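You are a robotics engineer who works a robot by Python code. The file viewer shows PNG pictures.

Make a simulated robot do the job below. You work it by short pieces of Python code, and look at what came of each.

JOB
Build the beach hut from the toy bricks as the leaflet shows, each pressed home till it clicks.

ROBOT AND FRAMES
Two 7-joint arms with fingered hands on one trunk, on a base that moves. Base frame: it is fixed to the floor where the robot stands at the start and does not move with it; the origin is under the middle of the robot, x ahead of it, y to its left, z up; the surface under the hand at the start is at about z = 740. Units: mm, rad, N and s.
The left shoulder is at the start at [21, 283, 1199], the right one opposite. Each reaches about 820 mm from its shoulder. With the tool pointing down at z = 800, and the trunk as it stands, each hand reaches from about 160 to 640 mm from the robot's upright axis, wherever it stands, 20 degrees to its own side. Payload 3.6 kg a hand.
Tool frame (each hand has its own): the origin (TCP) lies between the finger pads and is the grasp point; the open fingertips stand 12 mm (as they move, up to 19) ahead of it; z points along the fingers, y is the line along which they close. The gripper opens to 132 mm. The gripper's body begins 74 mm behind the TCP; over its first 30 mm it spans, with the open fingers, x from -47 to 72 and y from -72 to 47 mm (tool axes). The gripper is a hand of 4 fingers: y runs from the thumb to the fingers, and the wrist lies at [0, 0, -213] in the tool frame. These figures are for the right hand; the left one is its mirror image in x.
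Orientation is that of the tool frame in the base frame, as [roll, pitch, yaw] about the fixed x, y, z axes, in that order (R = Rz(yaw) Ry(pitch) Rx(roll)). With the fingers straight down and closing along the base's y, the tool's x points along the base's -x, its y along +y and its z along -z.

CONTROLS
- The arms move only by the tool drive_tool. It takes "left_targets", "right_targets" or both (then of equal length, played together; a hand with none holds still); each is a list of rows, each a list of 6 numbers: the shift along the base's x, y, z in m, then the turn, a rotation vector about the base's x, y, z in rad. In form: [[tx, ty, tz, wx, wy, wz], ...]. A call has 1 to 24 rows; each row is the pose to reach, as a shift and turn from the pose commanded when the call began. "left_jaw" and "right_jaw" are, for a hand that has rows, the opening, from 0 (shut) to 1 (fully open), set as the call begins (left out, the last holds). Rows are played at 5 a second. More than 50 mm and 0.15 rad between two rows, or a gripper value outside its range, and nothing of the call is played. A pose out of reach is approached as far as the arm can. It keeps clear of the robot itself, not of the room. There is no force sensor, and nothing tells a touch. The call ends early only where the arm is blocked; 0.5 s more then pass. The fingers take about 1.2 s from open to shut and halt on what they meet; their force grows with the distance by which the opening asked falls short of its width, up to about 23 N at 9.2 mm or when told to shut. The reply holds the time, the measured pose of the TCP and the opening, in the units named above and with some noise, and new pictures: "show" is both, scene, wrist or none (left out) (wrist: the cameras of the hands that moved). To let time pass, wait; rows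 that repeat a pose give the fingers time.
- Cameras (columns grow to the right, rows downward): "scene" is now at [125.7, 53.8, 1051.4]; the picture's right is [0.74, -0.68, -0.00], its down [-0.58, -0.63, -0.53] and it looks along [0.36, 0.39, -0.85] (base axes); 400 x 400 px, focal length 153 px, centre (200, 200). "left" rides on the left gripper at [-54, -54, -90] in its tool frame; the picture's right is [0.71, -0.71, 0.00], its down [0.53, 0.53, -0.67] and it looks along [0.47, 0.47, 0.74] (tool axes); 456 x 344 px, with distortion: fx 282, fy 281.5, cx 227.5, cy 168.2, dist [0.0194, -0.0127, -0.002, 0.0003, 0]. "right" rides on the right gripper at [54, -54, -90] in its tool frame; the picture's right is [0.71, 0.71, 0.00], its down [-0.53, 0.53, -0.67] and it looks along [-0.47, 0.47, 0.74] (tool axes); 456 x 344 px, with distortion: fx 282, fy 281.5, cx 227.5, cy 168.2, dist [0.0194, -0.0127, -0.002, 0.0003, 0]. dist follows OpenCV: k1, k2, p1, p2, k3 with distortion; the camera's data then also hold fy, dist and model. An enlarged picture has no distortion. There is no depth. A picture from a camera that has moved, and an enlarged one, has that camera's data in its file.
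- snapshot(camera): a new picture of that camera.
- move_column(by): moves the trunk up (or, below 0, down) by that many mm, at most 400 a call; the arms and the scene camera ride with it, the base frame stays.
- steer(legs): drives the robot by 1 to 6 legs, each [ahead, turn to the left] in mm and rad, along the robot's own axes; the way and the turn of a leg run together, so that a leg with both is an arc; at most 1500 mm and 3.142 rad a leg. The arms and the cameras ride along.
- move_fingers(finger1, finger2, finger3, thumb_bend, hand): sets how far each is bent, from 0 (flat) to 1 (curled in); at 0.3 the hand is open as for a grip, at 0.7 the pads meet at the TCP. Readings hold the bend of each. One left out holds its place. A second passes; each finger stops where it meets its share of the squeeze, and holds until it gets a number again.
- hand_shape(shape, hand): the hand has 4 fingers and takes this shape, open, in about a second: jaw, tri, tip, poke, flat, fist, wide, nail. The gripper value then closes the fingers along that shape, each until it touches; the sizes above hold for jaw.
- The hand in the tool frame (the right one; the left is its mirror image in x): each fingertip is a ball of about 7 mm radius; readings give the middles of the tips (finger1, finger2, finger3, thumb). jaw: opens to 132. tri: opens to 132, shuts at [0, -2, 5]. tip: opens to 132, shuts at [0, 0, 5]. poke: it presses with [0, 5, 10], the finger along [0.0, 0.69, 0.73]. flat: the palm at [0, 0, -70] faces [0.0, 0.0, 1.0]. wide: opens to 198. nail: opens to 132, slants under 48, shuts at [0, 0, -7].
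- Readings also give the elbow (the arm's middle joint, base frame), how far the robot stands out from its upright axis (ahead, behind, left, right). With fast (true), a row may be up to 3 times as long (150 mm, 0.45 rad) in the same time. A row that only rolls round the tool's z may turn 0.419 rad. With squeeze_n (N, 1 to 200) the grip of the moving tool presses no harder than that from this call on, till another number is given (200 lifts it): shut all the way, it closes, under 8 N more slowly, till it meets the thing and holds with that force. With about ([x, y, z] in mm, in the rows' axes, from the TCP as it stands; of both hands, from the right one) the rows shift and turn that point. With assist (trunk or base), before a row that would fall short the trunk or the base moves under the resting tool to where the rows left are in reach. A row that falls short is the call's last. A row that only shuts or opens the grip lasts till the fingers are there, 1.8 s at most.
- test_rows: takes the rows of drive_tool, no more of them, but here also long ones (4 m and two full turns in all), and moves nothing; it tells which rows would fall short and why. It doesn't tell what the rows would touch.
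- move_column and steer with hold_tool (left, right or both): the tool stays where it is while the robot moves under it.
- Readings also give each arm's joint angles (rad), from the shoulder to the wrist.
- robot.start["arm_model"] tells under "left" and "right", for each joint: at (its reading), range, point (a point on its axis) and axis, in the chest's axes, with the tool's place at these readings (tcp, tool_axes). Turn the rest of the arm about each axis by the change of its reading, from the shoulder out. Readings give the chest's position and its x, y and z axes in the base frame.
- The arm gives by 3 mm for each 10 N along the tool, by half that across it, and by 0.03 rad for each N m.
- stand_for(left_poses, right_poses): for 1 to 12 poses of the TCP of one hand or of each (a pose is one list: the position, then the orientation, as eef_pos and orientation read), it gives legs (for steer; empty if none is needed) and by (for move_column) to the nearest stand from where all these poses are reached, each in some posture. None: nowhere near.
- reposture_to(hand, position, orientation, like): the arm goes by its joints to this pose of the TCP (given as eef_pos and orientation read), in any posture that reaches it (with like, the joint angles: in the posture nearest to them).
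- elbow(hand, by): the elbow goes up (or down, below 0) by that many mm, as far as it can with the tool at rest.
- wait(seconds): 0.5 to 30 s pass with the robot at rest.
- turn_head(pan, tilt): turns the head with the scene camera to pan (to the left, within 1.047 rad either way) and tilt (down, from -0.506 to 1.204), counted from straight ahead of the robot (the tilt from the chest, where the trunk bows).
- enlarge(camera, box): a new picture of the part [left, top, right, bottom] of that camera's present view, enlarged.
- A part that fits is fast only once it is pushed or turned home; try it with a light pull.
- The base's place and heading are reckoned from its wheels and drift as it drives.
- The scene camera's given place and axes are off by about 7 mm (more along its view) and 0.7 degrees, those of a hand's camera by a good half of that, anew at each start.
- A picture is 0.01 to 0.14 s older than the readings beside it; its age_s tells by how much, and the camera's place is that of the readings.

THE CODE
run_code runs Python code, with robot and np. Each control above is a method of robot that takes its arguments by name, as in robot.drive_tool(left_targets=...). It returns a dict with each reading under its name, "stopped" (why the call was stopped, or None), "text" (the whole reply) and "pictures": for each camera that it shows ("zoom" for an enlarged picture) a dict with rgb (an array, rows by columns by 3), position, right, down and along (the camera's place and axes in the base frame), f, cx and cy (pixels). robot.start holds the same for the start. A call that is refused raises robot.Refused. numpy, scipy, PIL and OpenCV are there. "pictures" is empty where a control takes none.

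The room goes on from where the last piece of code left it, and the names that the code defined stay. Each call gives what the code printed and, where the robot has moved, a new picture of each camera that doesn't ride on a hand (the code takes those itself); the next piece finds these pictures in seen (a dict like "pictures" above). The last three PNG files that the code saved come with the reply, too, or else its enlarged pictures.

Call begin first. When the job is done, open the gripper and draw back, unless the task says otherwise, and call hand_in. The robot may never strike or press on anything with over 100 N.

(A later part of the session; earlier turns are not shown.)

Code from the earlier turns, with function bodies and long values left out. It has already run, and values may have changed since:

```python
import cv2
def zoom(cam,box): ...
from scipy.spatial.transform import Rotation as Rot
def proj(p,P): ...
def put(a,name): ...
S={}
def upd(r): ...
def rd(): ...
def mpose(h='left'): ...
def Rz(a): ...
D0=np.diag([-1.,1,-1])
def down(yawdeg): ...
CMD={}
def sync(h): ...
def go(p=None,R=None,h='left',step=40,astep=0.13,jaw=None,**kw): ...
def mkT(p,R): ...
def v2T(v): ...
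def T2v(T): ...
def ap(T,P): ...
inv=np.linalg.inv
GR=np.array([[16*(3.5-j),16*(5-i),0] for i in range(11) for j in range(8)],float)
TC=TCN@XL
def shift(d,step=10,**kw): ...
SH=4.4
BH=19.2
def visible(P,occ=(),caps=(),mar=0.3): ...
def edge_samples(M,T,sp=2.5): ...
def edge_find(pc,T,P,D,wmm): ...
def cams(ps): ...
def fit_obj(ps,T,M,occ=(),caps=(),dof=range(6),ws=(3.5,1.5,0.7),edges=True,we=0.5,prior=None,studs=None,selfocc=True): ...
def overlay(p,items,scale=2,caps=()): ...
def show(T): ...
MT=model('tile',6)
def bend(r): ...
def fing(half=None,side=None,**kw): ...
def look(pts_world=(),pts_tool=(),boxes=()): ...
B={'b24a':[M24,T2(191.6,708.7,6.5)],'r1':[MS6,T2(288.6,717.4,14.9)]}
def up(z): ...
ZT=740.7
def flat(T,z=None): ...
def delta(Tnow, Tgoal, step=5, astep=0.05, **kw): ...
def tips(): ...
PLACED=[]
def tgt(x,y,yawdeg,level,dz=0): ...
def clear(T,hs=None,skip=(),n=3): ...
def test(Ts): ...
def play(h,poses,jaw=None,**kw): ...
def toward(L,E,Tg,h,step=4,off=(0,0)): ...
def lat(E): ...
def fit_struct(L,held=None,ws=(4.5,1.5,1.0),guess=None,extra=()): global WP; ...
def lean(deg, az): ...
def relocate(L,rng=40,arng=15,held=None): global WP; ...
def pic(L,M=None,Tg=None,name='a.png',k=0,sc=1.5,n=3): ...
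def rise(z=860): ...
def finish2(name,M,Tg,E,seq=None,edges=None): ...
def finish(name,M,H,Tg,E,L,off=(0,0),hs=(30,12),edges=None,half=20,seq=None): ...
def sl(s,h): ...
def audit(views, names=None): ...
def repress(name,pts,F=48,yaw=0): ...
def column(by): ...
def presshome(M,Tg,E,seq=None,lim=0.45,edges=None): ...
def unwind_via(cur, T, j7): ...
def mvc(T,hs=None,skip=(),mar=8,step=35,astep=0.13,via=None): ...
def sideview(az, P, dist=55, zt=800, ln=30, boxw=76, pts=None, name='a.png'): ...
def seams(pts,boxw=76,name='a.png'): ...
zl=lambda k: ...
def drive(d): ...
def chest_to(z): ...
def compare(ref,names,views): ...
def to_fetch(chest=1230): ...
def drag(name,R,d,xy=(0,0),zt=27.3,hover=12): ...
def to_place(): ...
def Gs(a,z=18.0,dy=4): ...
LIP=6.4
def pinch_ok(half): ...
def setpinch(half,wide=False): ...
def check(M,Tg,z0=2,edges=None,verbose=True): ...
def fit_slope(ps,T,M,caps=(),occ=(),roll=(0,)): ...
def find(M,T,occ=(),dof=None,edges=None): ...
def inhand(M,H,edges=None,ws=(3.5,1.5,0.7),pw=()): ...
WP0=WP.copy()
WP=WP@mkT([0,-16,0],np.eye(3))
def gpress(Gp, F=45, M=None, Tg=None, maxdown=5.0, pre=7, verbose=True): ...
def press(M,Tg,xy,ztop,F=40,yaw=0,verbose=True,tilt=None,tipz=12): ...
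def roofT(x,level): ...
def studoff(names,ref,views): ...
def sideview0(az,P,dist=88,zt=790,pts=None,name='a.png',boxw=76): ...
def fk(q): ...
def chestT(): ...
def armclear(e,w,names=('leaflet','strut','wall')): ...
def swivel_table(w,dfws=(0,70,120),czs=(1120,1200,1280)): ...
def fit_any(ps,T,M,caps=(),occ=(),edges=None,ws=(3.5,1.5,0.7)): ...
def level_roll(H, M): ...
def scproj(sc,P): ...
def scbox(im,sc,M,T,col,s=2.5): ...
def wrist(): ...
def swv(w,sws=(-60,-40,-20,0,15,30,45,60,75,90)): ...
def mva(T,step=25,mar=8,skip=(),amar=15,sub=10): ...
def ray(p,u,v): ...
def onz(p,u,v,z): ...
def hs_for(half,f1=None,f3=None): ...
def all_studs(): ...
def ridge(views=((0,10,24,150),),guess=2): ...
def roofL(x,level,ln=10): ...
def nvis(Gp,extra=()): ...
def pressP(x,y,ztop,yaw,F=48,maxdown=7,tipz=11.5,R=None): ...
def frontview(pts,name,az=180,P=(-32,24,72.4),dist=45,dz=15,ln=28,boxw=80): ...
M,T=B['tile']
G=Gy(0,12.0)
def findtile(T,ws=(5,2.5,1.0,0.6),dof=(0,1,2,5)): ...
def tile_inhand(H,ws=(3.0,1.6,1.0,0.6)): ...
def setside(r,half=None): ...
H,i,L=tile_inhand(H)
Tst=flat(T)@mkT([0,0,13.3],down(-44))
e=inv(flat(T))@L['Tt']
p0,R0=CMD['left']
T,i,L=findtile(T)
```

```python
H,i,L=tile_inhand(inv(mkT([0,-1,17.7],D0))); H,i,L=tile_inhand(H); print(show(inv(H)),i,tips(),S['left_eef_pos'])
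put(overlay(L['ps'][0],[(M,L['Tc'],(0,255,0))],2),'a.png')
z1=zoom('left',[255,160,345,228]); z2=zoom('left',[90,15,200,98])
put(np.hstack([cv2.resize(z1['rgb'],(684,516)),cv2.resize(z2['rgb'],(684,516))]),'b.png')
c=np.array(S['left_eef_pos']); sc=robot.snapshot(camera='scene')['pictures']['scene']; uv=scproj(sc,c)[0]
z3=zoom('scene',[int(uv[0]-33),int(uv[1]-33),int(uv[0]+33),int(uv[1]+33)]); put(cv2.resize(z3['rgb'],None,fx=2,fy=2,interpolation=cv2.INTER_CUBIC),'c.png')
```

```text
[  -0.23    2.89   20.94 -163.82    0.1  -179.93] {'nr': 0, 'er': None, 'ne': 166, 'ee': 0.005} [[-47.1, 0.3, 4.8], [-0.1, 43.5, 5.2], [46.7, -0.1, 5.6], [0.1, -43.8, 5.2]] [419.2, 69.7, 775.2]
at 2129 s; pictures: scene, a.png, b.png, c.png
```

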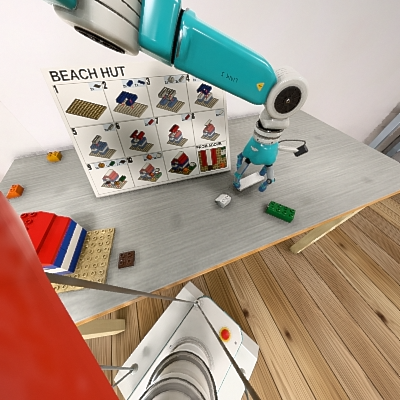

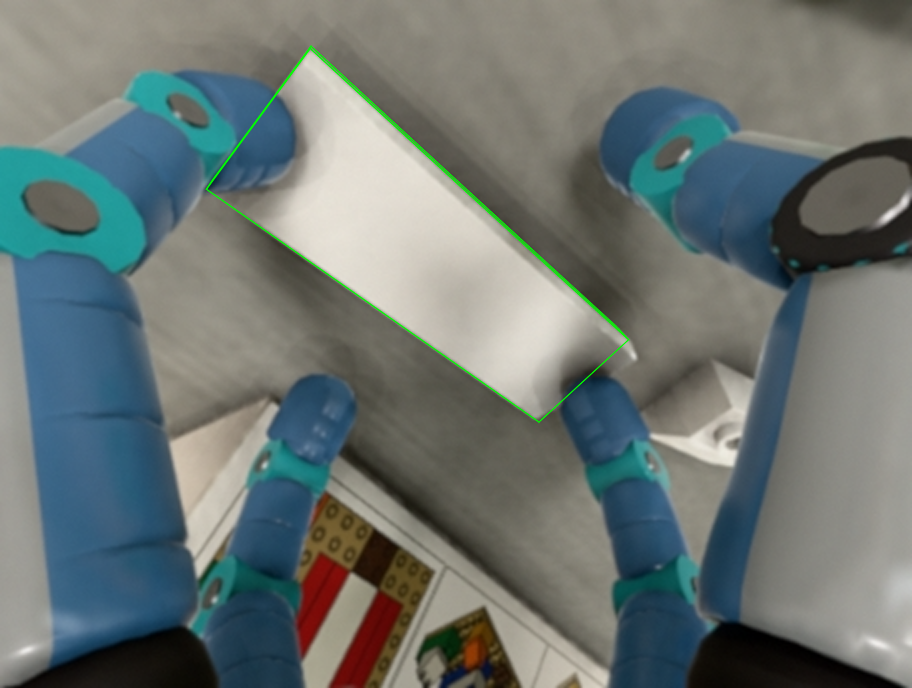

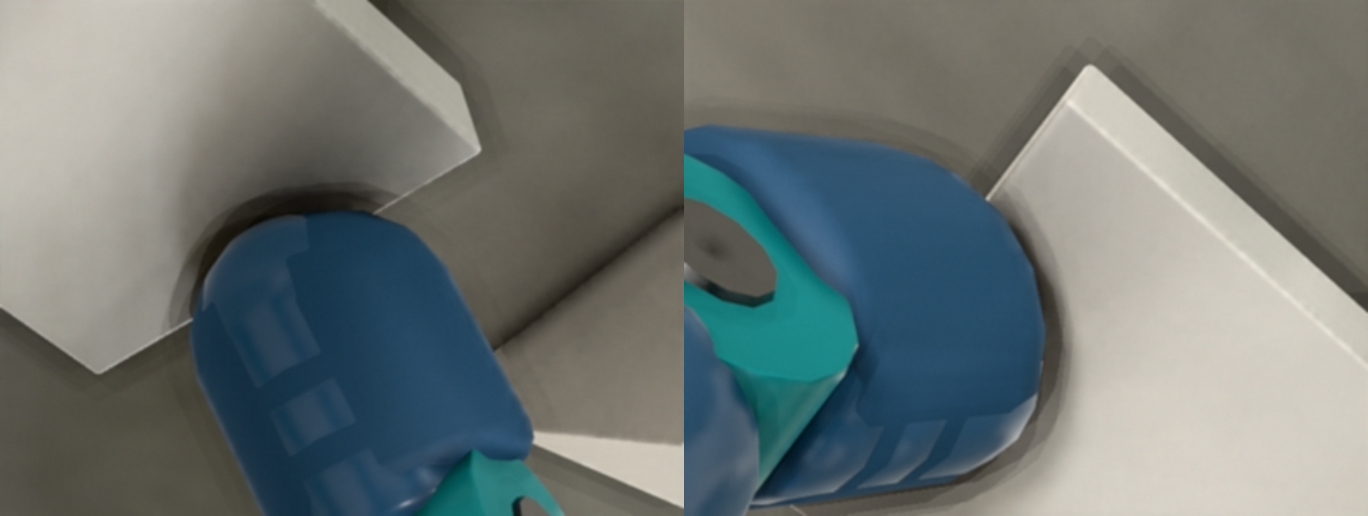

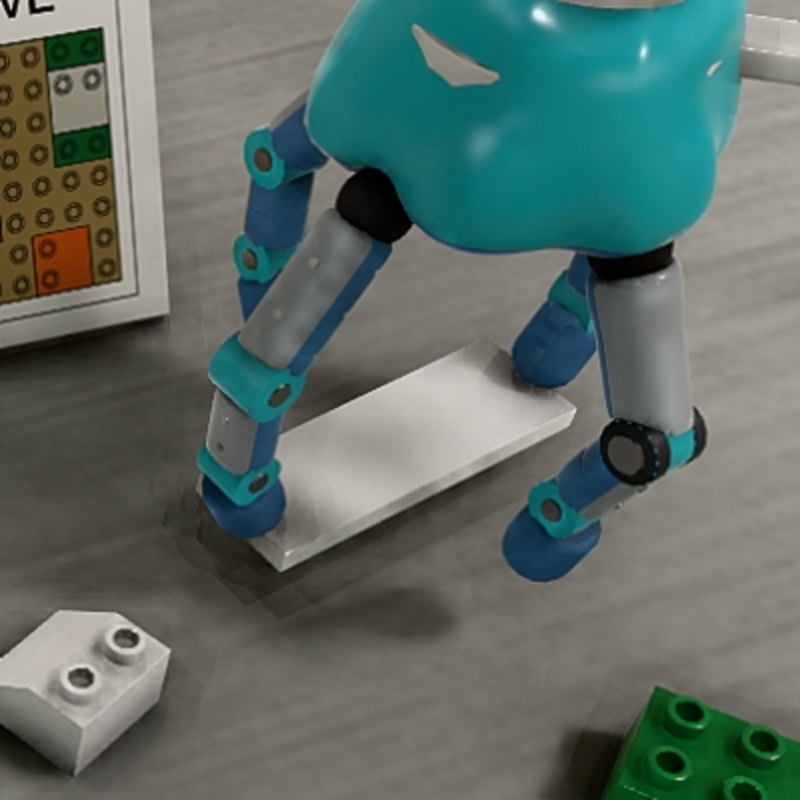

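```python
def escore(pc,T,M,caps=(),occ=(),tol=0.22):
    P,D=edge_samples(M,T); v=visible(ap(T,P),list(occ)+[(M,T)],list(caps),mar=0.5); P=P[v];D=D[v]
    uv,n,ok,g=edge_find(pc,T,P,D,0.7); r=np.abs(((proj(pc,ap(T,P))-uv)*n).sum(1))*ap(T,P)[:,2]/pc['f']
    return int((ok&(r<tol)).sum()),len(P)
def fit_tile(ps,T,caps=(),occ=(),starts=((0,0,0),(0,0,-1),(0,0,1),(0,-1,0),(0,1,0),(1,0,0),(-1,0,0)),prior=(.01,.01,.01,3,3,1),M=None):
    M=M or MT; best=None; pc=cams(ps[-1:])[0]
    for d in starts:
        Tc,i=fit_obj(ps[-1:],T@mkT(d,np.eye(3)),M,caps=caps,occ=occ,ws=(1.1,0.8,0.5),prior=list(prior))
        s,n=escore(pc,Tc,M,caps,occ); i['in']=(s,n)
        if best is None or s/n>best[0]: best=(s/n,Tc,i)
        if s/n>0.93: break
    return best[1],best[2]
def tile_inhand(H,pw=()):
    L=look(pts_world=pw,pts_tool=[ap(H,MT['V']+np.sign(MT['V']*[1,1,0])*3)])
    Tc,i=fit_tile(L['ps'],inv(TC)@H,L['caps']); L['Tc']=Tc
    return TC@Tc,i,L
H,i,L=tile_inhand(inv(mkT([0,-1,18],D0))); print(show(inv(H)),i)
H,i,L=tile_inhand(H); print(show(inv(H)),i)
put(overlay(L['ps'][1],[(M,L['Tc'],(0,255,0))],2),'a.png')
p0,R0=CMD['left']
play('left',[(p0+d,R0) for d in([0,0,25],[0,0,0],[0,0,25],[0,0,0],[-20,-10,0],[0,0,0],[-20,-10,0],[0,0,0])])
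H,i,L=tile_inhand(H); print(show(inv(H)),i,tips())
put(overlay(L['ps'][1],[(M,L['Tc'],(0,255,0))],2),'b.png')
```

```text
[  -0.29   -1.45   17.98 -179.82    0.23 -179.99] {'nr': 0, 'er': None, 'ne': 125, 'ee': 0.018, 'in': (112, 125)}
[  -0.3    -1.44   17.94 -179.86    0.29  179.99] {'nr': 0, 'er': None, 'ne': 125, 'ee': 0.015, 'in': (113, 125)}
[  -0.31   -1.44   18.04 -179.89    0.27 -179.98] {'nr': 0, 'er': None, 'ne': 125, 'ee': 0.015, 'in': (114, 125)} [[-47.1, 0.3, 4.8], [-0.1, 43.5, 5.2], [46.7, -0.1, 5.6], [0.1, -43.8, 5.2]]
at 2132 s; pictures: scene, a.png, b.png
```

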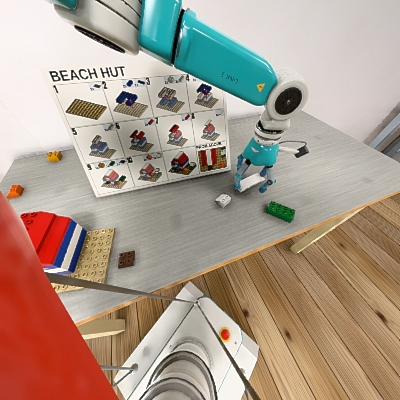

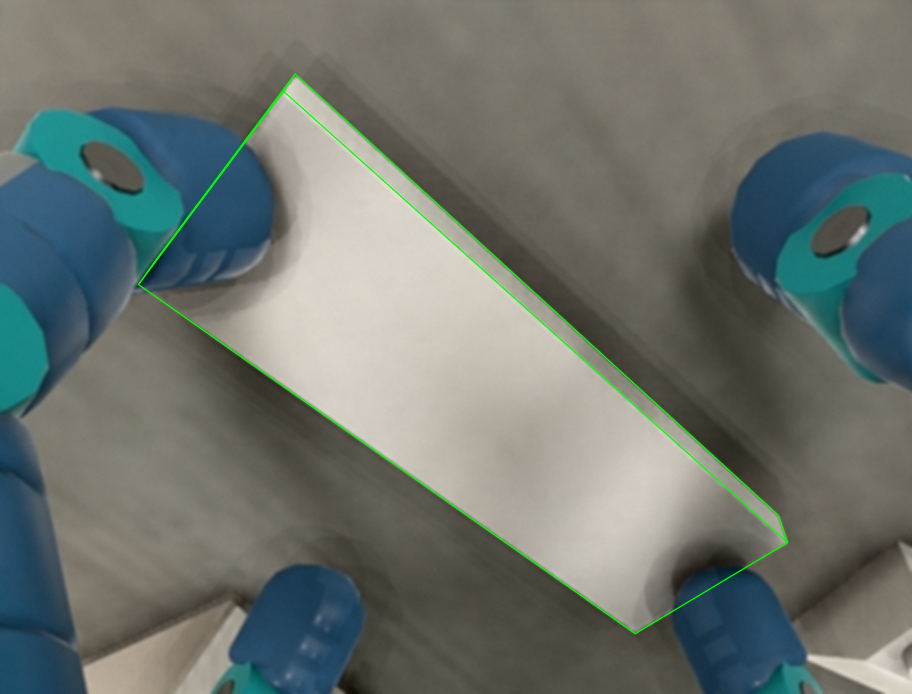

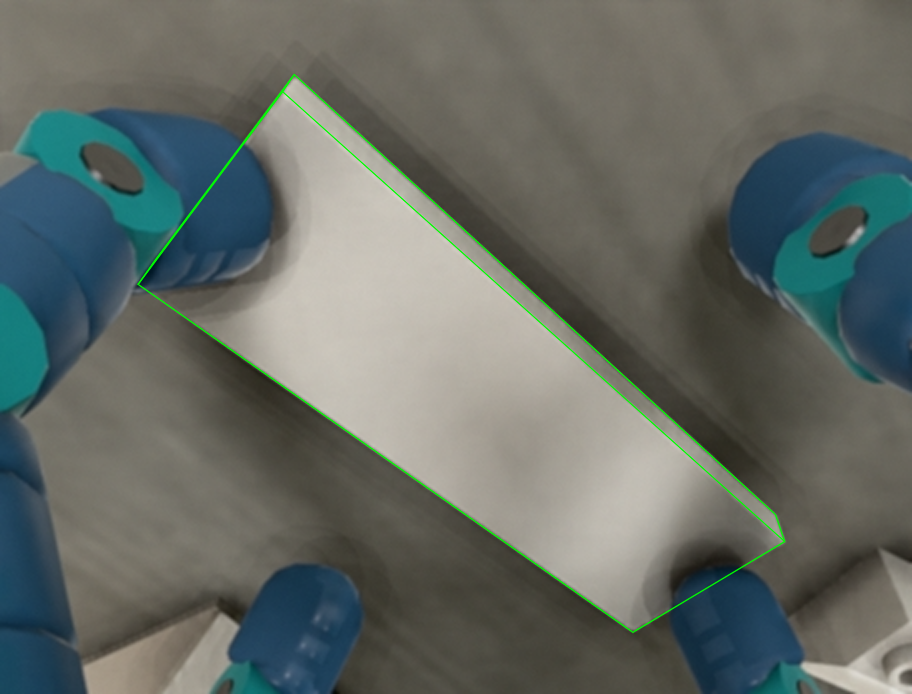

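```python
B.pop('tile')
mva(mkT([400,90,800],down(-50)),step=40,sub=12)
mva(mkT([350,250,800],down(-15)),step=60,sub=15)
mva(mkT([340,350,790],down(0)),step=60,sub=15)
H,i,L=tile_inhand(H); print(show(inv(H)),i)
def hold_column(z):
    r=upd(robot.move_column(by=float(z-S['chest position'][2]),hold_tool='left')); sync('left'); sync('right'); print(r['stopped'],S['chest position'],S['left_eef_pos'],S['left_joint angles'])
def hold_drive(d):
    r=upd(robot.steer(legs=[[float(d),0.0]],hold_tool='left')); sync('left'); sync('right'); print(r['stopped'],r['robot x, y, heading'],S['left_eef_pos'],S['left_joint angles'])
hold_column(1385); hold_drive(-175)
H,i,L=tile_inhand(H); print(show(inv(H)),i)
put(overlay(L['ps'][0],[(M,L['Tc'],(0,255,0))],2),'a.png')
```

```text
[402.1, 89.3, 800.7] [1.023, 0.559, -1.323, 1.384, -1.967, 1.288, -0.534] [466.7, 358.3, 1103.6] [105, 108, 267]
[351.0, 252.2, 799.8] [0.709, 0.881, -1.278, 2.059, -2.236, 1.393, 0.354] [492.0, 492.1, 1083.9] [54, 56, 216]
[339.1, 351.4, 787.7] [0.464, 1.087, -1.269, 2.285, -2.421, 1.335, 0.627] [482.9, 585.8, 1093.6] [66, 67, 206]
[  -0.32   -1.61   17.86  178.93   -0.08 -179.87] {'nr': 0, 'er': None, 'ne': 122, 'ee': 0.016, 'in': (113, 125)}
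None [-17.9, 344.5, 1383.8] [339.5, 351.6, 787.3] [0.354, 0.827, -1.381, 1.728, -2.576, 1.021, 0.503]
None [-132.1, 473.8, -0.859] [338.6, 348.4, 787.2] [0.639, 0.602, -1.293, 1.15, -2.155, 0.967, 0.061]
[  -0.35   -1.52   18.34  179.8     0.19 -179.92] {'nr': 0, 'er': None, 'ne': 121, 'ee': 0.055, 'in': (112, 125)}
at 2148 s; pictures: scene, a.png
```

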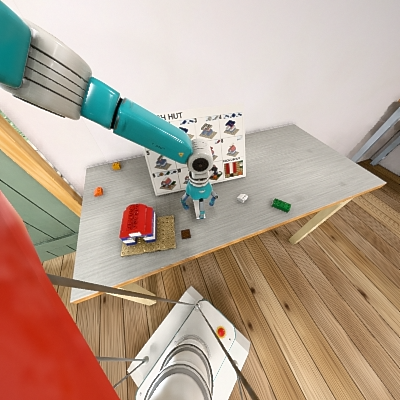

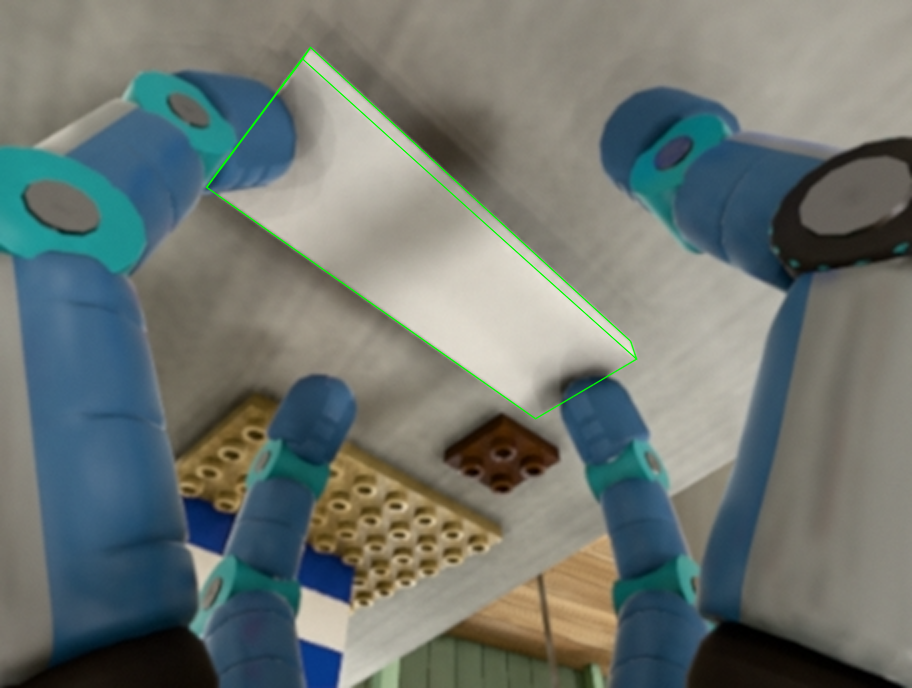

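```python
Hn=inv(mkT([-0.31,-1.47,18.03],Rot.from_euler('xyz',[-179.9,0.22,-179.97],degrees=True).as_matrix()))
Tg=tgt(16,24,0,5)
A=WP@up(32)@Tg@inv(Hn); cur=mkT(*mpose())
mvc(A,via=[mkT([325,420,A[2,3]],cur[:3,:3])],step=18)
H,i,L=tile_inhand(Hn,pw=[ap(WP@Tg,MT['V']*[1,1,0]+np.sign(MT['V'])*[12,12,0])]); print(show(inv(H)),i)
relocate(L,held=(M,H),rng=12,arng=4)
RS=np.vstack([ap(t,m['studs']) for n,m,t in PLACED if n in('r3','r4')])
def fit_ridge(L,H,Ts):
    return fit_obj(L['ps'],Ts,None,occ=[(MT,inv(TC)@H)],caps=L['caps'],studs=RS,edges=False,ws=(2.5,1.0),prior=[.003,.003,.003,30,3,1])
def fit_plate(L,H,Ts):
    return fit_obj(L['ps'][:1],Ts,None,occ=[(m,Ts@t) for n,m,t in PLACED]+[(MT,inv(TC)@H)],caps=L['caps'],studs=GR,edges=False,ws=(4,1.5,1.0),prior=[.003,.003,.003,8,8,1])
Ts,j=fit_struct(L,(M,H)); Tr,jr=fit_ridge(L,H,Ts); Tp,jp=fit_plate(L,H,Ts)
for n_,T_,j_ in[('all',Ts,j),('ridge',Tr,jr),('plate',Tp,jp)]: print(n_,show(inv(T_@Tg)@L['Tc']),j_)
pic(L,M,n=2,sc=2)
```

```text
[  -0.59   -1.53   17.64  178.21   -0.29 -179.65] {'nr': 0, 'er': None, 'ne': 123, 'ee': 0.063, 'in': (110, 125)}
relocate [(13.2, -1.0, -2.0, 0.0), (4.2, 2.0, 12.0, -3.0), (3.5, -12.0, 12.0, -4.0)]
all [ 2.12  2.53 33.25 -1.32 -0.53 -0.31] {'nr': 29, 'er': 0.043, 'ne': 0, 'ee': None}
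ridge [ 2.14  2.55 33.19 -1.32 -0.46 -0.3 ] {'nr': 18, 'er': 0.036, 'ne': 0, 'ee': None}
plate [ 2.11  2.38 34.15 -1.21 -0.62 -0.26] {'nr': 5, 'er': 0.016, 'ne': 0, 'ee': None}
at 2153 s; pictures: scene, a.png
```

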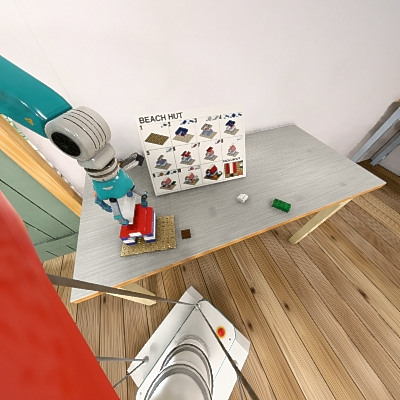

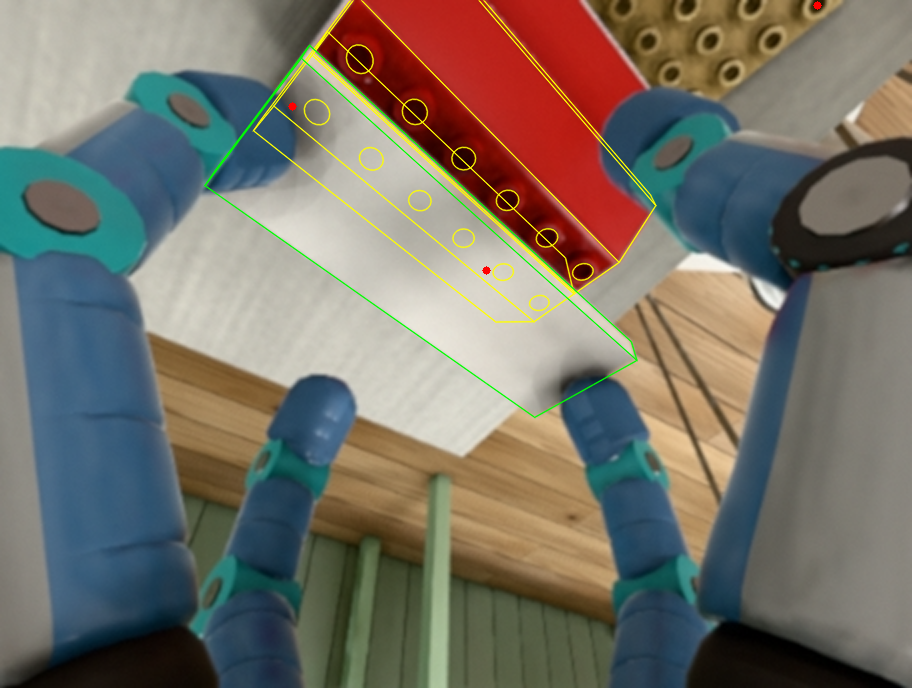

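```python
def world_model(names):
    E=[]
    for n,m,t in PLACED:
        if n in names: E+=[(ap(t,a),ap(t,b),t[:3,:3]@n1,t[:3,:3]@n2) for a,b,n1,n2 in m['E']]
    return dict(E=E,studs=np.zeros((0,3)),kind='roof')
MR=world_model(['r2','r3','r4'])
def fit_roof(L,H,Ts,studs=None,held=MT):
    occ=[(m,Ts@t) for n,m,t in PLACED]+([(held,inv(TC)@H)] if H is not None else [])
    return fit_obj(L['ps'],Ts,MR,occ=occ,caps=L['caps'],studs=GR if studs is None else studs,edges=True,selfocc=False,ws=(1.6,1.0,0.7),prior=[.003,.003,.003,8,8,1])
def trel(verbose=True):
    global WP
    H,i,L=tile_inhand(Hn,pw=[ap(WP@Tg,MT['V']*[1,1,0]+np.sign(MT['V'])*[14,22,0])]); L['ps']=L['ps'][:2]
    dH=inv(Hn)@H; L['Tc']=inv(TC)@Hn
    Ts,j=fit_struct(L,(M,Hn)); Tr,jr=fit_ridge(L,Hn,Ts); Tf,jf=fit_roof(L,Hn,Ts)
    out={}
    for n_,T_,j_ in[('studs',Ts,j),('ridge',Tr,jr),('roof',Tf,jf)]:
        out[n_]=inv(T_@Tg)@L['Tc']
        if verbose and (j_['nr'] or j_['ne']): print('  ',n_,show(out[n_]),j_['nr'],j_['ne'],j_['ee'])
    print('   slip',show(dH),i['in'],'fk z',S['left_eef_pos'][2])
    L['Tf']=Tf; L['Tr']=Tr; return out,L
o,L=trel(); L['Ts']=L['Tr']; toward(L,o['ridge'],Tg,18,off=(0,11))
o,L=trel(); L['Ts']=L['Tr']; toward(L,o['ridge'],Tg,8,off=(0,11))
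o,L=trel(); L['Ts']=L['Tf']; pic(L,M,n=3,sc=2,k=1)
```

```text
studs [ 1.81  2.72 33.2   0.5  -0.01 -0.03] 22 0 None
   ridge [ 1.82  2.73 33.17  0.5   0.04 -0.01] 12 0 None
   roof [ 1.27  2.6  37.92  0.46 -1.23 -0.46] 10 150 0.095
   slip [ 0.31 -0.43  0.18 -1.52 -0.5  -0.33] (109, 125) fk z 893.4
   studs [-0.29 10.97 18.25  0.05  0.13  0.09] 22 0 None
   ridge [-0.29 10.93 18.35  0.05 -0.04  0.08] 12 0 None
   roof [ 0.12 10.22 16.54  0.91  1.56  1.01] 10 349 0.239
   slip [ 0.18 -0.28 -0.11 -0.8  -0.28 -0.21] (112, 125) fk z 879.3
   studs [-0.42 11.65  7.69  0.03  0.16  0.09] 22 0 None
   ridge [-0.37 11.59  7.83  0.03 -0.13  0.03] 12 0 None
   roof [-0.28 11.21  8.25  0.19  0.03 -0.09] 10 193 0.209
   slip [ 0.19 -0.28 -0.16 -0.69 -0.32 -0.16] (117, 125) fk z 868.7
at 2157 s; pictures: scene, a.png
```

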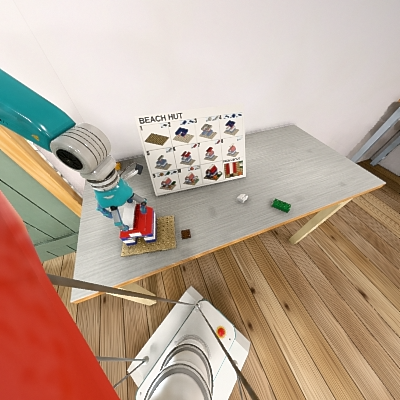

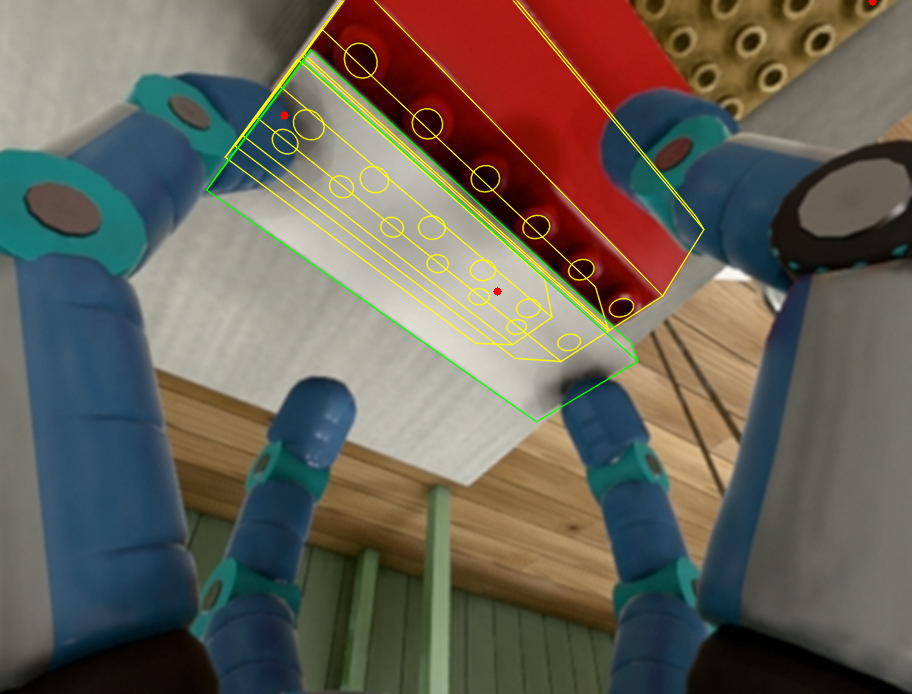

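```python
def avgT(Ts):
    T0=Ts[0]; return T0@v2T(np.mean([T2v(inv(T0)@t) for t in Ts],0))
def tmeas(n=3,ridge=False):
    Rs=[];Ps=[];Fs=[]
    for k in range(n):
        L=look([ap(WP,GR[(GR[:,0]<-10)&(GR[:,1]<-35)])]+([ap(WP,RS)] if ridge else []))
        T0=inv(L['Wc'])@WP0
        Tp,jp=fit_obj(L['ps'][:2],T0,None,occ=[(m,T0@t) for n_,m,t in PLACED]+[(MT,inv(TC)@Hn)],caps=L['caps'],studs=GR,edges=False,ws=(4,1.5,1.0),prior=[.003,.003,.003,60,60,30])
        Ps.append(inv(TC@Tp)@Hn); Fs.append(inv(WP0)@L['Tt']@Hn)
        if ridge:
            Tr,jr=fit_ridge(L,Hn,T0); Rs.append(inv(TC@Tr)@Hn)
    sd_=np.std([t[:3,3] for t in Ps],0).round(2),np.std([t[:3,3] for t in Fs],0).round(2)
    return dict(P=avgT(Ps),F=avgT(Fs),R=avgT(Rs) if ridge else None,sd=sd_,n=jp['nr']),L
WP0=WP.copy()
m0,L=tmeas(4,True)
for k in 'RPF': print(k,show(inv(Tg)@m0[k]))
print(m0['sd'],m0['n'])
def est(m,k):
    T=m[k].copy(); T[:3,3]+=m0['R'][:3,3]-m0[k][:3,3]; T[:3,:3]=m0['R'][:3,:3]@m0[k][:3,:3].T@T[:3,:3]; return inv(Tg)@T
def tmove(E,goal,step=3):
    Tn=WP0@Tg@E@inv(Hn); delta(Tn,WP0@Tg@mkT(goal,np.eye(3))@inv(Hn),step=step)
tmove(inv(Tg)@m0['R'],[0,0.0,6.6])
m1,L=tmeas(3)
for k in 'PF': print(k,show(est(m1,k)))
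print(m1['sd'],m1['n'])
put(cv2.resize(L['ps'][0]['rgb'],None,fx=2,fy=2),'a.png')
```

```text
Traceback (most recent call last):
  File "code182", line 16, in <module>
    m0,L=tmeas(4,True)
         ~~~~~^^^^^^^^
  File "code182", line 7, in tmeas
    L=look([ap(WP,GR[(GR[:,0]<-10)&(GR[:,1]<-35)])]+([ap(WP,RS)] if ridge else []))
  File "code31", line 15, in look
    rd(); p=snap(); Tt=toolT(p); Wc=Tt@TC
                       ~~~~~^^^
  File "code25", line 7, in toolT
    return avgT(camT(p)@inv(TCN),mkT(*mpose('left')))
TypeError: avgT() takes 1 positional argument but 2 were given
at 2157 s; pictures: scene
```

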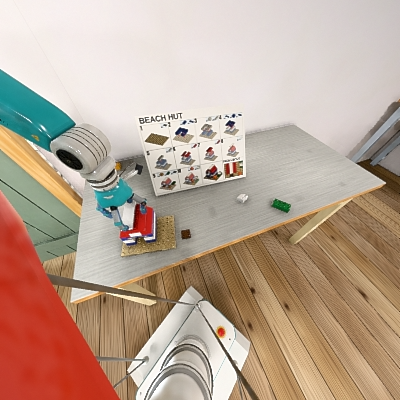

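```python
def avgT(*a):
    Ts=a[0] if len(a)==1 else a
    T0=Ts[0]; return T0@v2T(np.mean([T2v(inv(T0)@t) for t in Ts],0))
WP0=WP.copy()
m0,L=tmeas(4,True)
for k in 'RPF': print(k,show(inv(Tg)@m0[k]))
print(m0['sd'],m0['n'])
def est(m,k):
    T=m[k].copy(); T[:3,3]+=m0['R'][:3,3]-m0[k][:3,3]; T[:3,:3]=m0['R'][:3,:3]@m0[k][:3,:3].T@T[:3,:3]; return inv(Tg)@T
def tmove(E,goal,step=3):
    Tn=WP0@Tg@E@inv(Hn); delta(Tn,WP0@Tg@mkT(goal,np.eye(3))@inv(Hn),step=step)
tmove(inv(Tg)@m0['R'],[0,0.0,6.6])
m1,L=tmeas(3)
for k in 'PF': print(k,show(est(m1,k)))
print(m1['sd'],m1['n'])
put(cv2.resize(L['ps'][0]['rgb'],None,fx=2,fy=2),'a.png')
```

```text
R [ 0.04 12.23  7.    0.01  0.17  0.07]
P [ 0.19 12.28  6.81  0.01  0.17  0.08]
F [-0.4  12.22  7.13  0.01  0.17  0.06]
(array([0.02, 0.04, 0.05]), array([0.  , 0.04, 0.  ])) 10
P [-1.09 -1.95  6.25  0.03  0.19  0.11]
F [-0.11 -2.62  6.68  0.03  0.2   0.08]
(array([0.03, 0.01, 0.1 ]), array([0.02, 0.  , 0.  ])) 13
at 2163 s; pictures: scene, a.png
```

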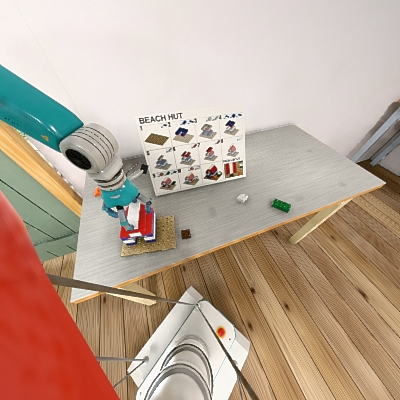

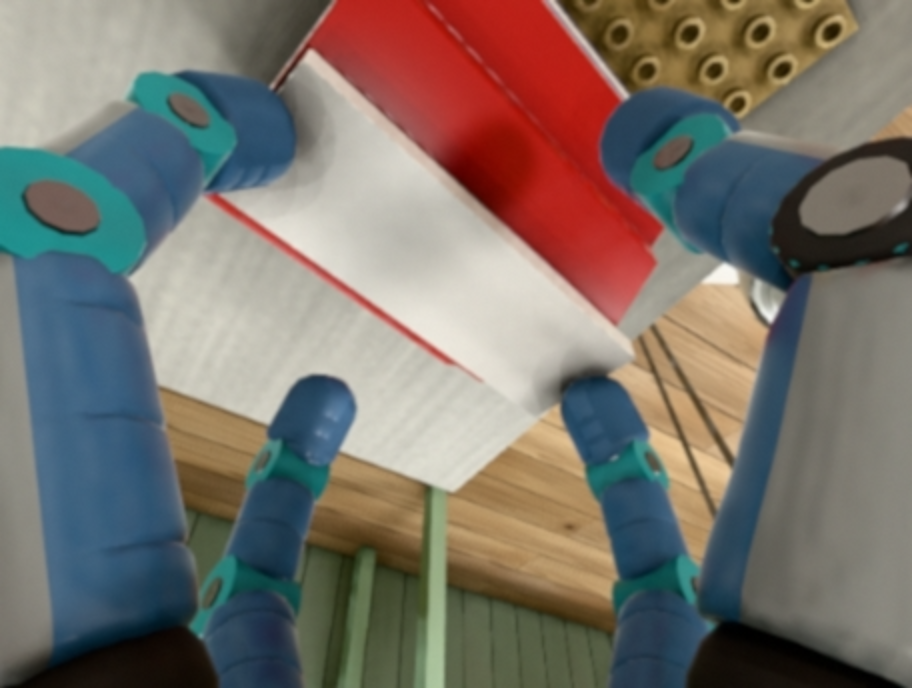

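```python
def edges_of(lst):
    return dict(E=[(np.array(a,float),np.array(b,float),np.array([0,0,1.]),np.array([0,0,1.])) for a,b in lst],studs=np.zeros((0,3)),kind='roof')
zr=-SH+5*BH; zlip=-SH+4*BH+LIP
MRc=edges_of([((63.75,-6,zlip+1.4),(63.75,5,zr-2.4)),((-31.75,-6,zlip+1.4),(-31.75,4,zr-3.2)),((0,55.75,zlip),(60,55.75,zlip))])
def clean_check(L,Ep,show_=True):
    Ts=inv(TC)@Hn@inv(Tg@Ep); pc=cams(L['ps'][-1:])[0]; out=[]
    for a,b,_,_ in MRc['E']:
        P=np.linspace(a,b,8); D=np.tile((b-a)/np.linalg.norm(b-a),(8,1))
        uv,n,ok,g=edge_find(pc,Ts,P,D,1.8); ax=np.array([1.,0,0]) if abs(D[0,0])<0.5 else np.array([0,1.,0])
        J=((proj(pc,ap(Ts,P+ax))-proj(pc,ap(Ts,P)))*n).sum(1); r=((uv-proj(pc,ap(Ts,P)))*n).sum(1)/J
        v=ok&visible(ap(Ts,P),[(MT,inv(TC)@Hn)],L['caps'],mar=0.0)
        out.append((round(float(np.median(r[v])),2),int(v.sum())) if v.any() else None)
    return out,Ts
for k in range(4):
    E=est(m1,'P')
    if lat(E)<0.35: break
    tmove(E,[0,0,6.2 if k%2 else 5.7]); m1,L=tmeas(2)
    print('P',show(est(m1,'P')),'F',show(est(m1,'F')))
L=look(pts_tool=[ap(Hn,MT['V']+np.sign(MT['V']*[1,1,0])*[8,16,0])]); o,Ts=clean_check(L,E); print(o)
im=overlay(L['ps'][-1],[(MRc,Ts,(0,255,255)),(MT,inv(TC)@Hn,(0,255,0))],2.5); put(im,'a.png')
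```

```text
P [1.18 0.18 6.01 0.04 0.22 0.11] F [ 2.57 -1.09  7.13  0.04  0.22  0.11]
P [-0.25 -0.1   6.52 -0.5  -0.2   0.1 ] F [ 0.83 -0.57  6.75 -0.5  -0.19  0.1 ]
[(0.53, 2), (0.08, 8), None]
at 2166 s; pictures: scene, a.png
```

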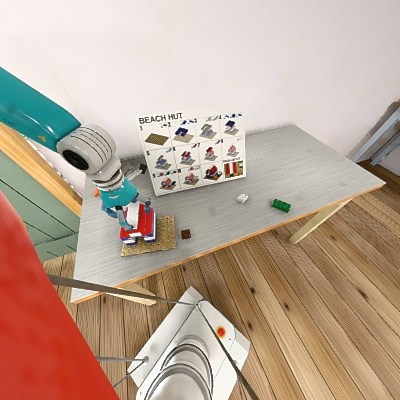

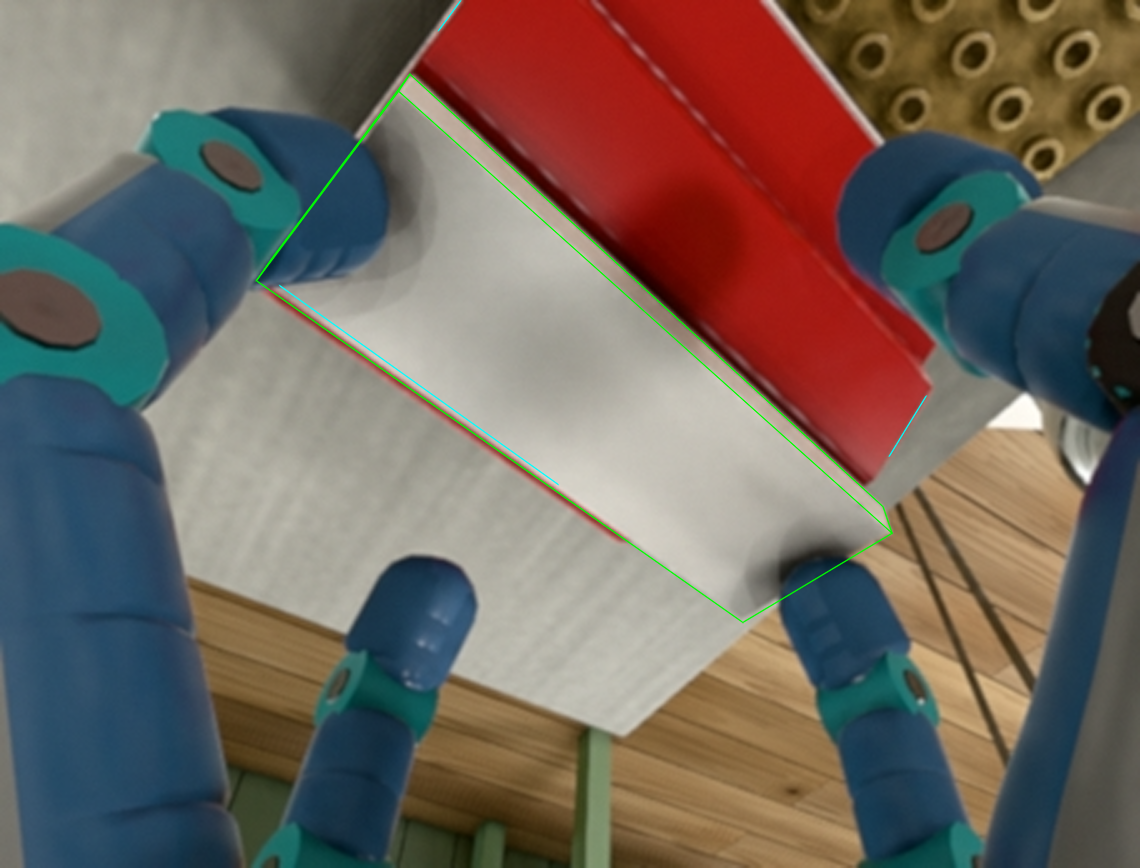

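```python
MRc=edges_of([((63.75,-6,zlip+1.4),(63.75,5,zr-2.4)),((-31.75,-6,zlip+1.4),(-31.75,4,zr-3.2)),((-28,71.75,zlip-BH),(40,71.75,zlip-BH))])
def tcheck(E):
    L=look(pts_tool=[ap(Hn,MT['V']+np.sign(MT['V']*[1,1,0])*[8,16,0])]); o,Ts=clean_check(L,E); print('   edges',o)
    Tc,i=fit_tile(L['ps'],inv(TC)@Hn,L['caps']); print('   slip',show(inv(Hn)@TC@Tc),i['in'])
    put(overlay(L['ps'][-1],[(MRc,Ts,(0,255,255)),(MT,inv(TC)@Hn,(0,255,0))],2.5),'a.png'); return L
E=est(m1,'P'); print(clean_check(L,E)[0])
tmove(E,[0,0,3.0],step=1.5); m1,L=tmeas(2); E=est(m1,'P')
print('P',show(E),'F',show(est(m1,'F')),'cmd',show(inv(WP0@Tg)@mkT(*CMD['left'])@Hn)); L=tcheck(E)
```

```text
[(0.53, 2), (0.08, 8), (-1.53, 8)]
P [-0.15  0.08  3.93  0.09 -0.23 -0.06] F [ 0.58 -0.09  4.16  0.09 -0.22 -0.27] cmd [ 0.26 -1.73  3.17  0.26 -0.11 -0.38]
   edges [(0.58, 2), (-0.03, 8), (-0.01, 8)]
   slip [ 0.85 -0.4   0.44  0.54 -0.38 -0.13] (117, 125)
at 2168 s; pictures: scene, a.png
```

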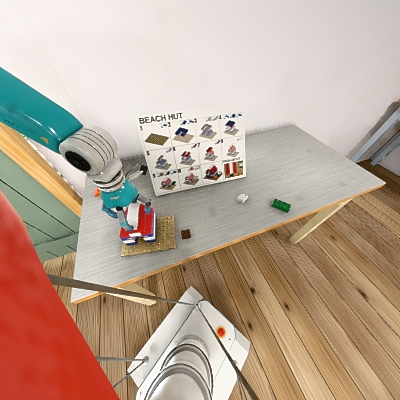

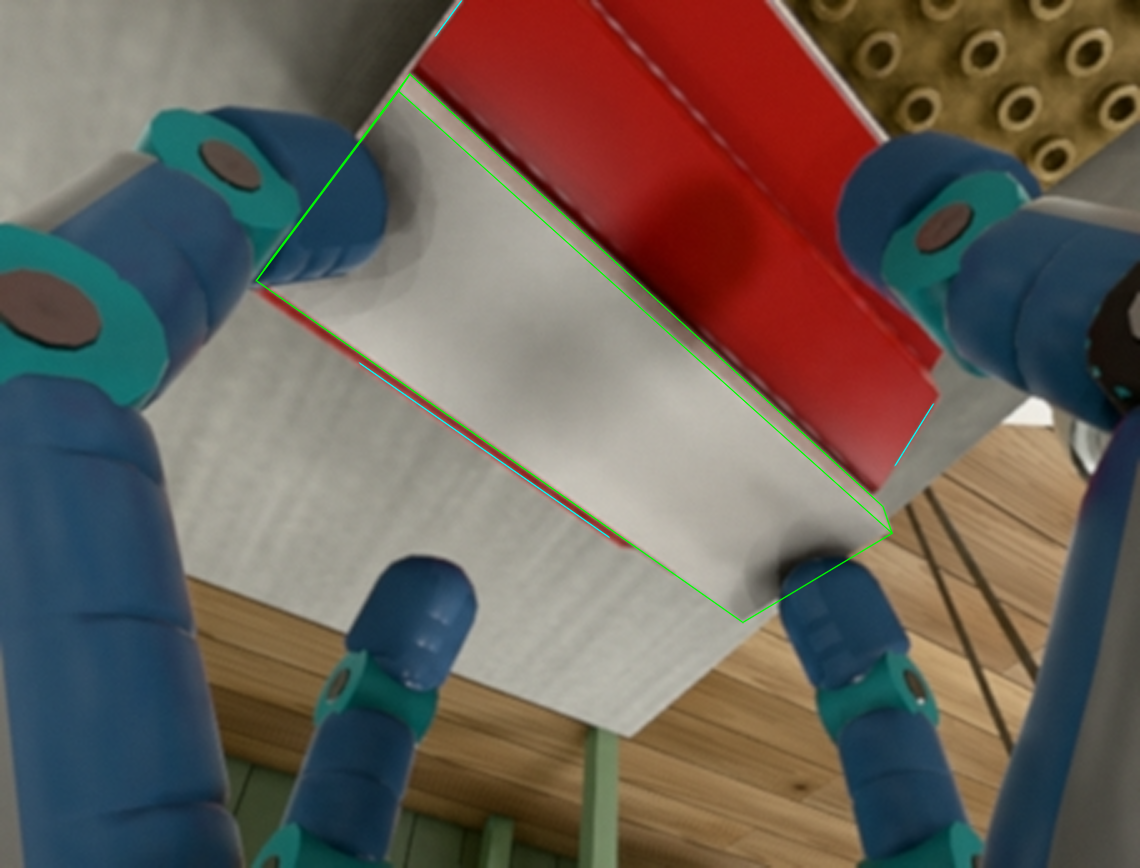

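```python
shift([0,0,-2.2],step=1.2); m1,L=tmeas(2); E=est(m1,'P')
print('P',show(E),'F',show(est(m1,'F')),tips()[0::2]); L=tcheck(E)
shift([0,0,1.5],step=1.5)
fing(finger1=bend(57),finger3=bend(57)); rd(); print(tips())
shift([0,0,5],step=2)
L=look(pts_tool=[ap(Hn,MT['V']+np.sign(MT['V']*[1,1,0])*[8,16,0])]); put(cv2.resize(L['ps'][-1]['rgb'],None,fx=2,fy=2),'b.png')
shift([0,0,20],step=6)
L=look(pts_world=[ap(WP@Tg,MT['V']+np.sign(MT['V']*[1,1,0])*[8,16,0])]); put(cv2.resize(L['ps'][-1]['rgb'],None,fx=2,fy=2),'c.png')
```

```text
P [-0.13  0.07  3.44  0.06 -0.12 -0.01] F [ 0.64  0.34  3.99  0.07 -0.11 -0.17] [[-47.1, 0.3, 4.8], [46.7, -0.1, 5.6]]
   edges [(0.64, 2), (0.04, 8), (-0.09, 8)]
   slip [ 0.88 -0.38  0.62  0.46 -0.28 -0.05] (114, 125)
[[-58.1, 0.4, 4.6], [-0.1, 43.5, 5.2], [58.7, -0.1, 5.1], [0.6, -43.6, 5.8]]
at 2176 s; pictures: scene, a.png, b.png, c.png
```

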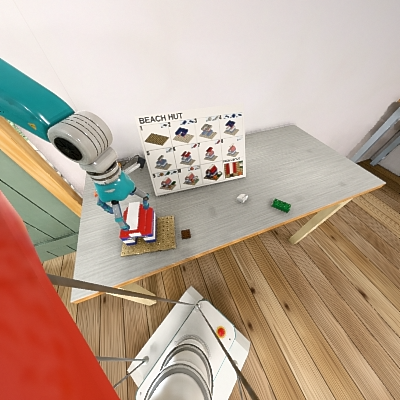

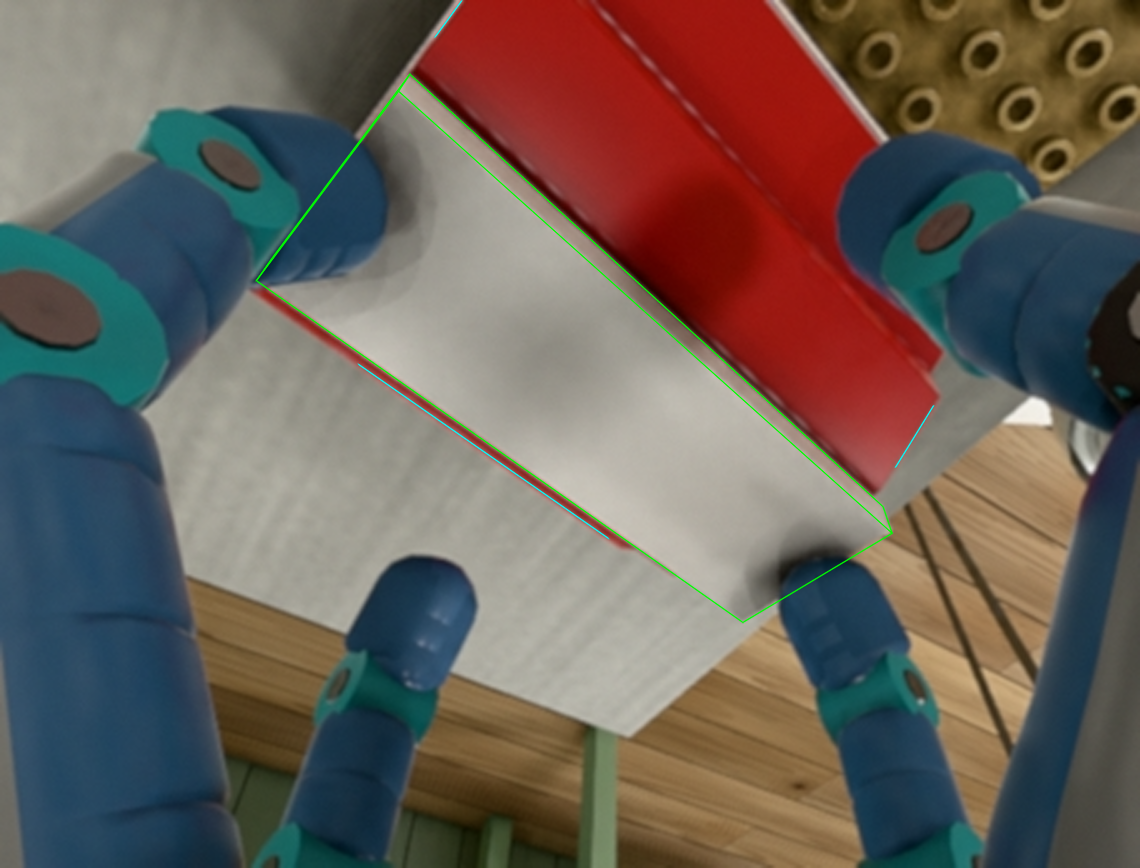

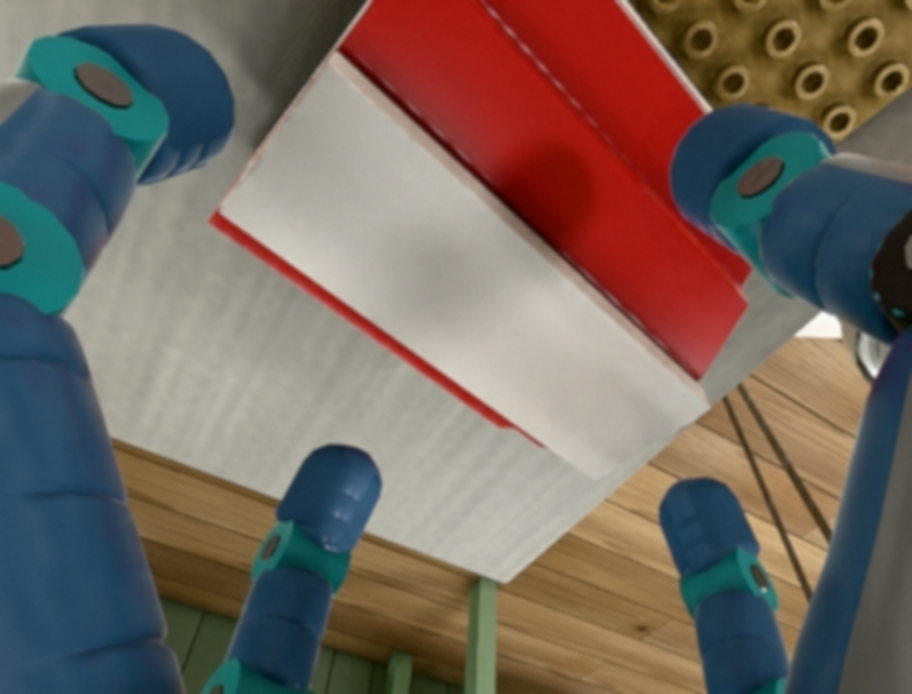

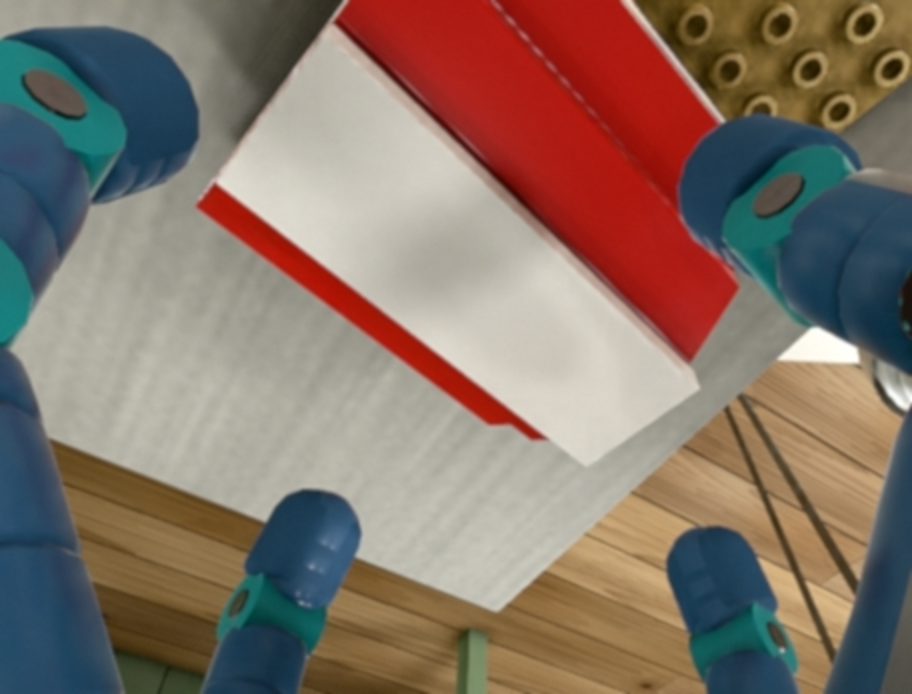

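```python
PLACED.append(('tile',MT,Tg@up(3.5)))
shift([0,0,20]); upd(robot.hand_shape(shape='wide',hand='left')); rd(); setpinch(45)
p=sideview(-90,[16,8,zr],dist=55,zt=WP[2,3]+zr+15,pts=[[-27,8,zr+2],[16,8,zr+2],[59,8,zr+2]],name='a.png')
```

```text
at 2186 s; pictures: scene, a.png
```

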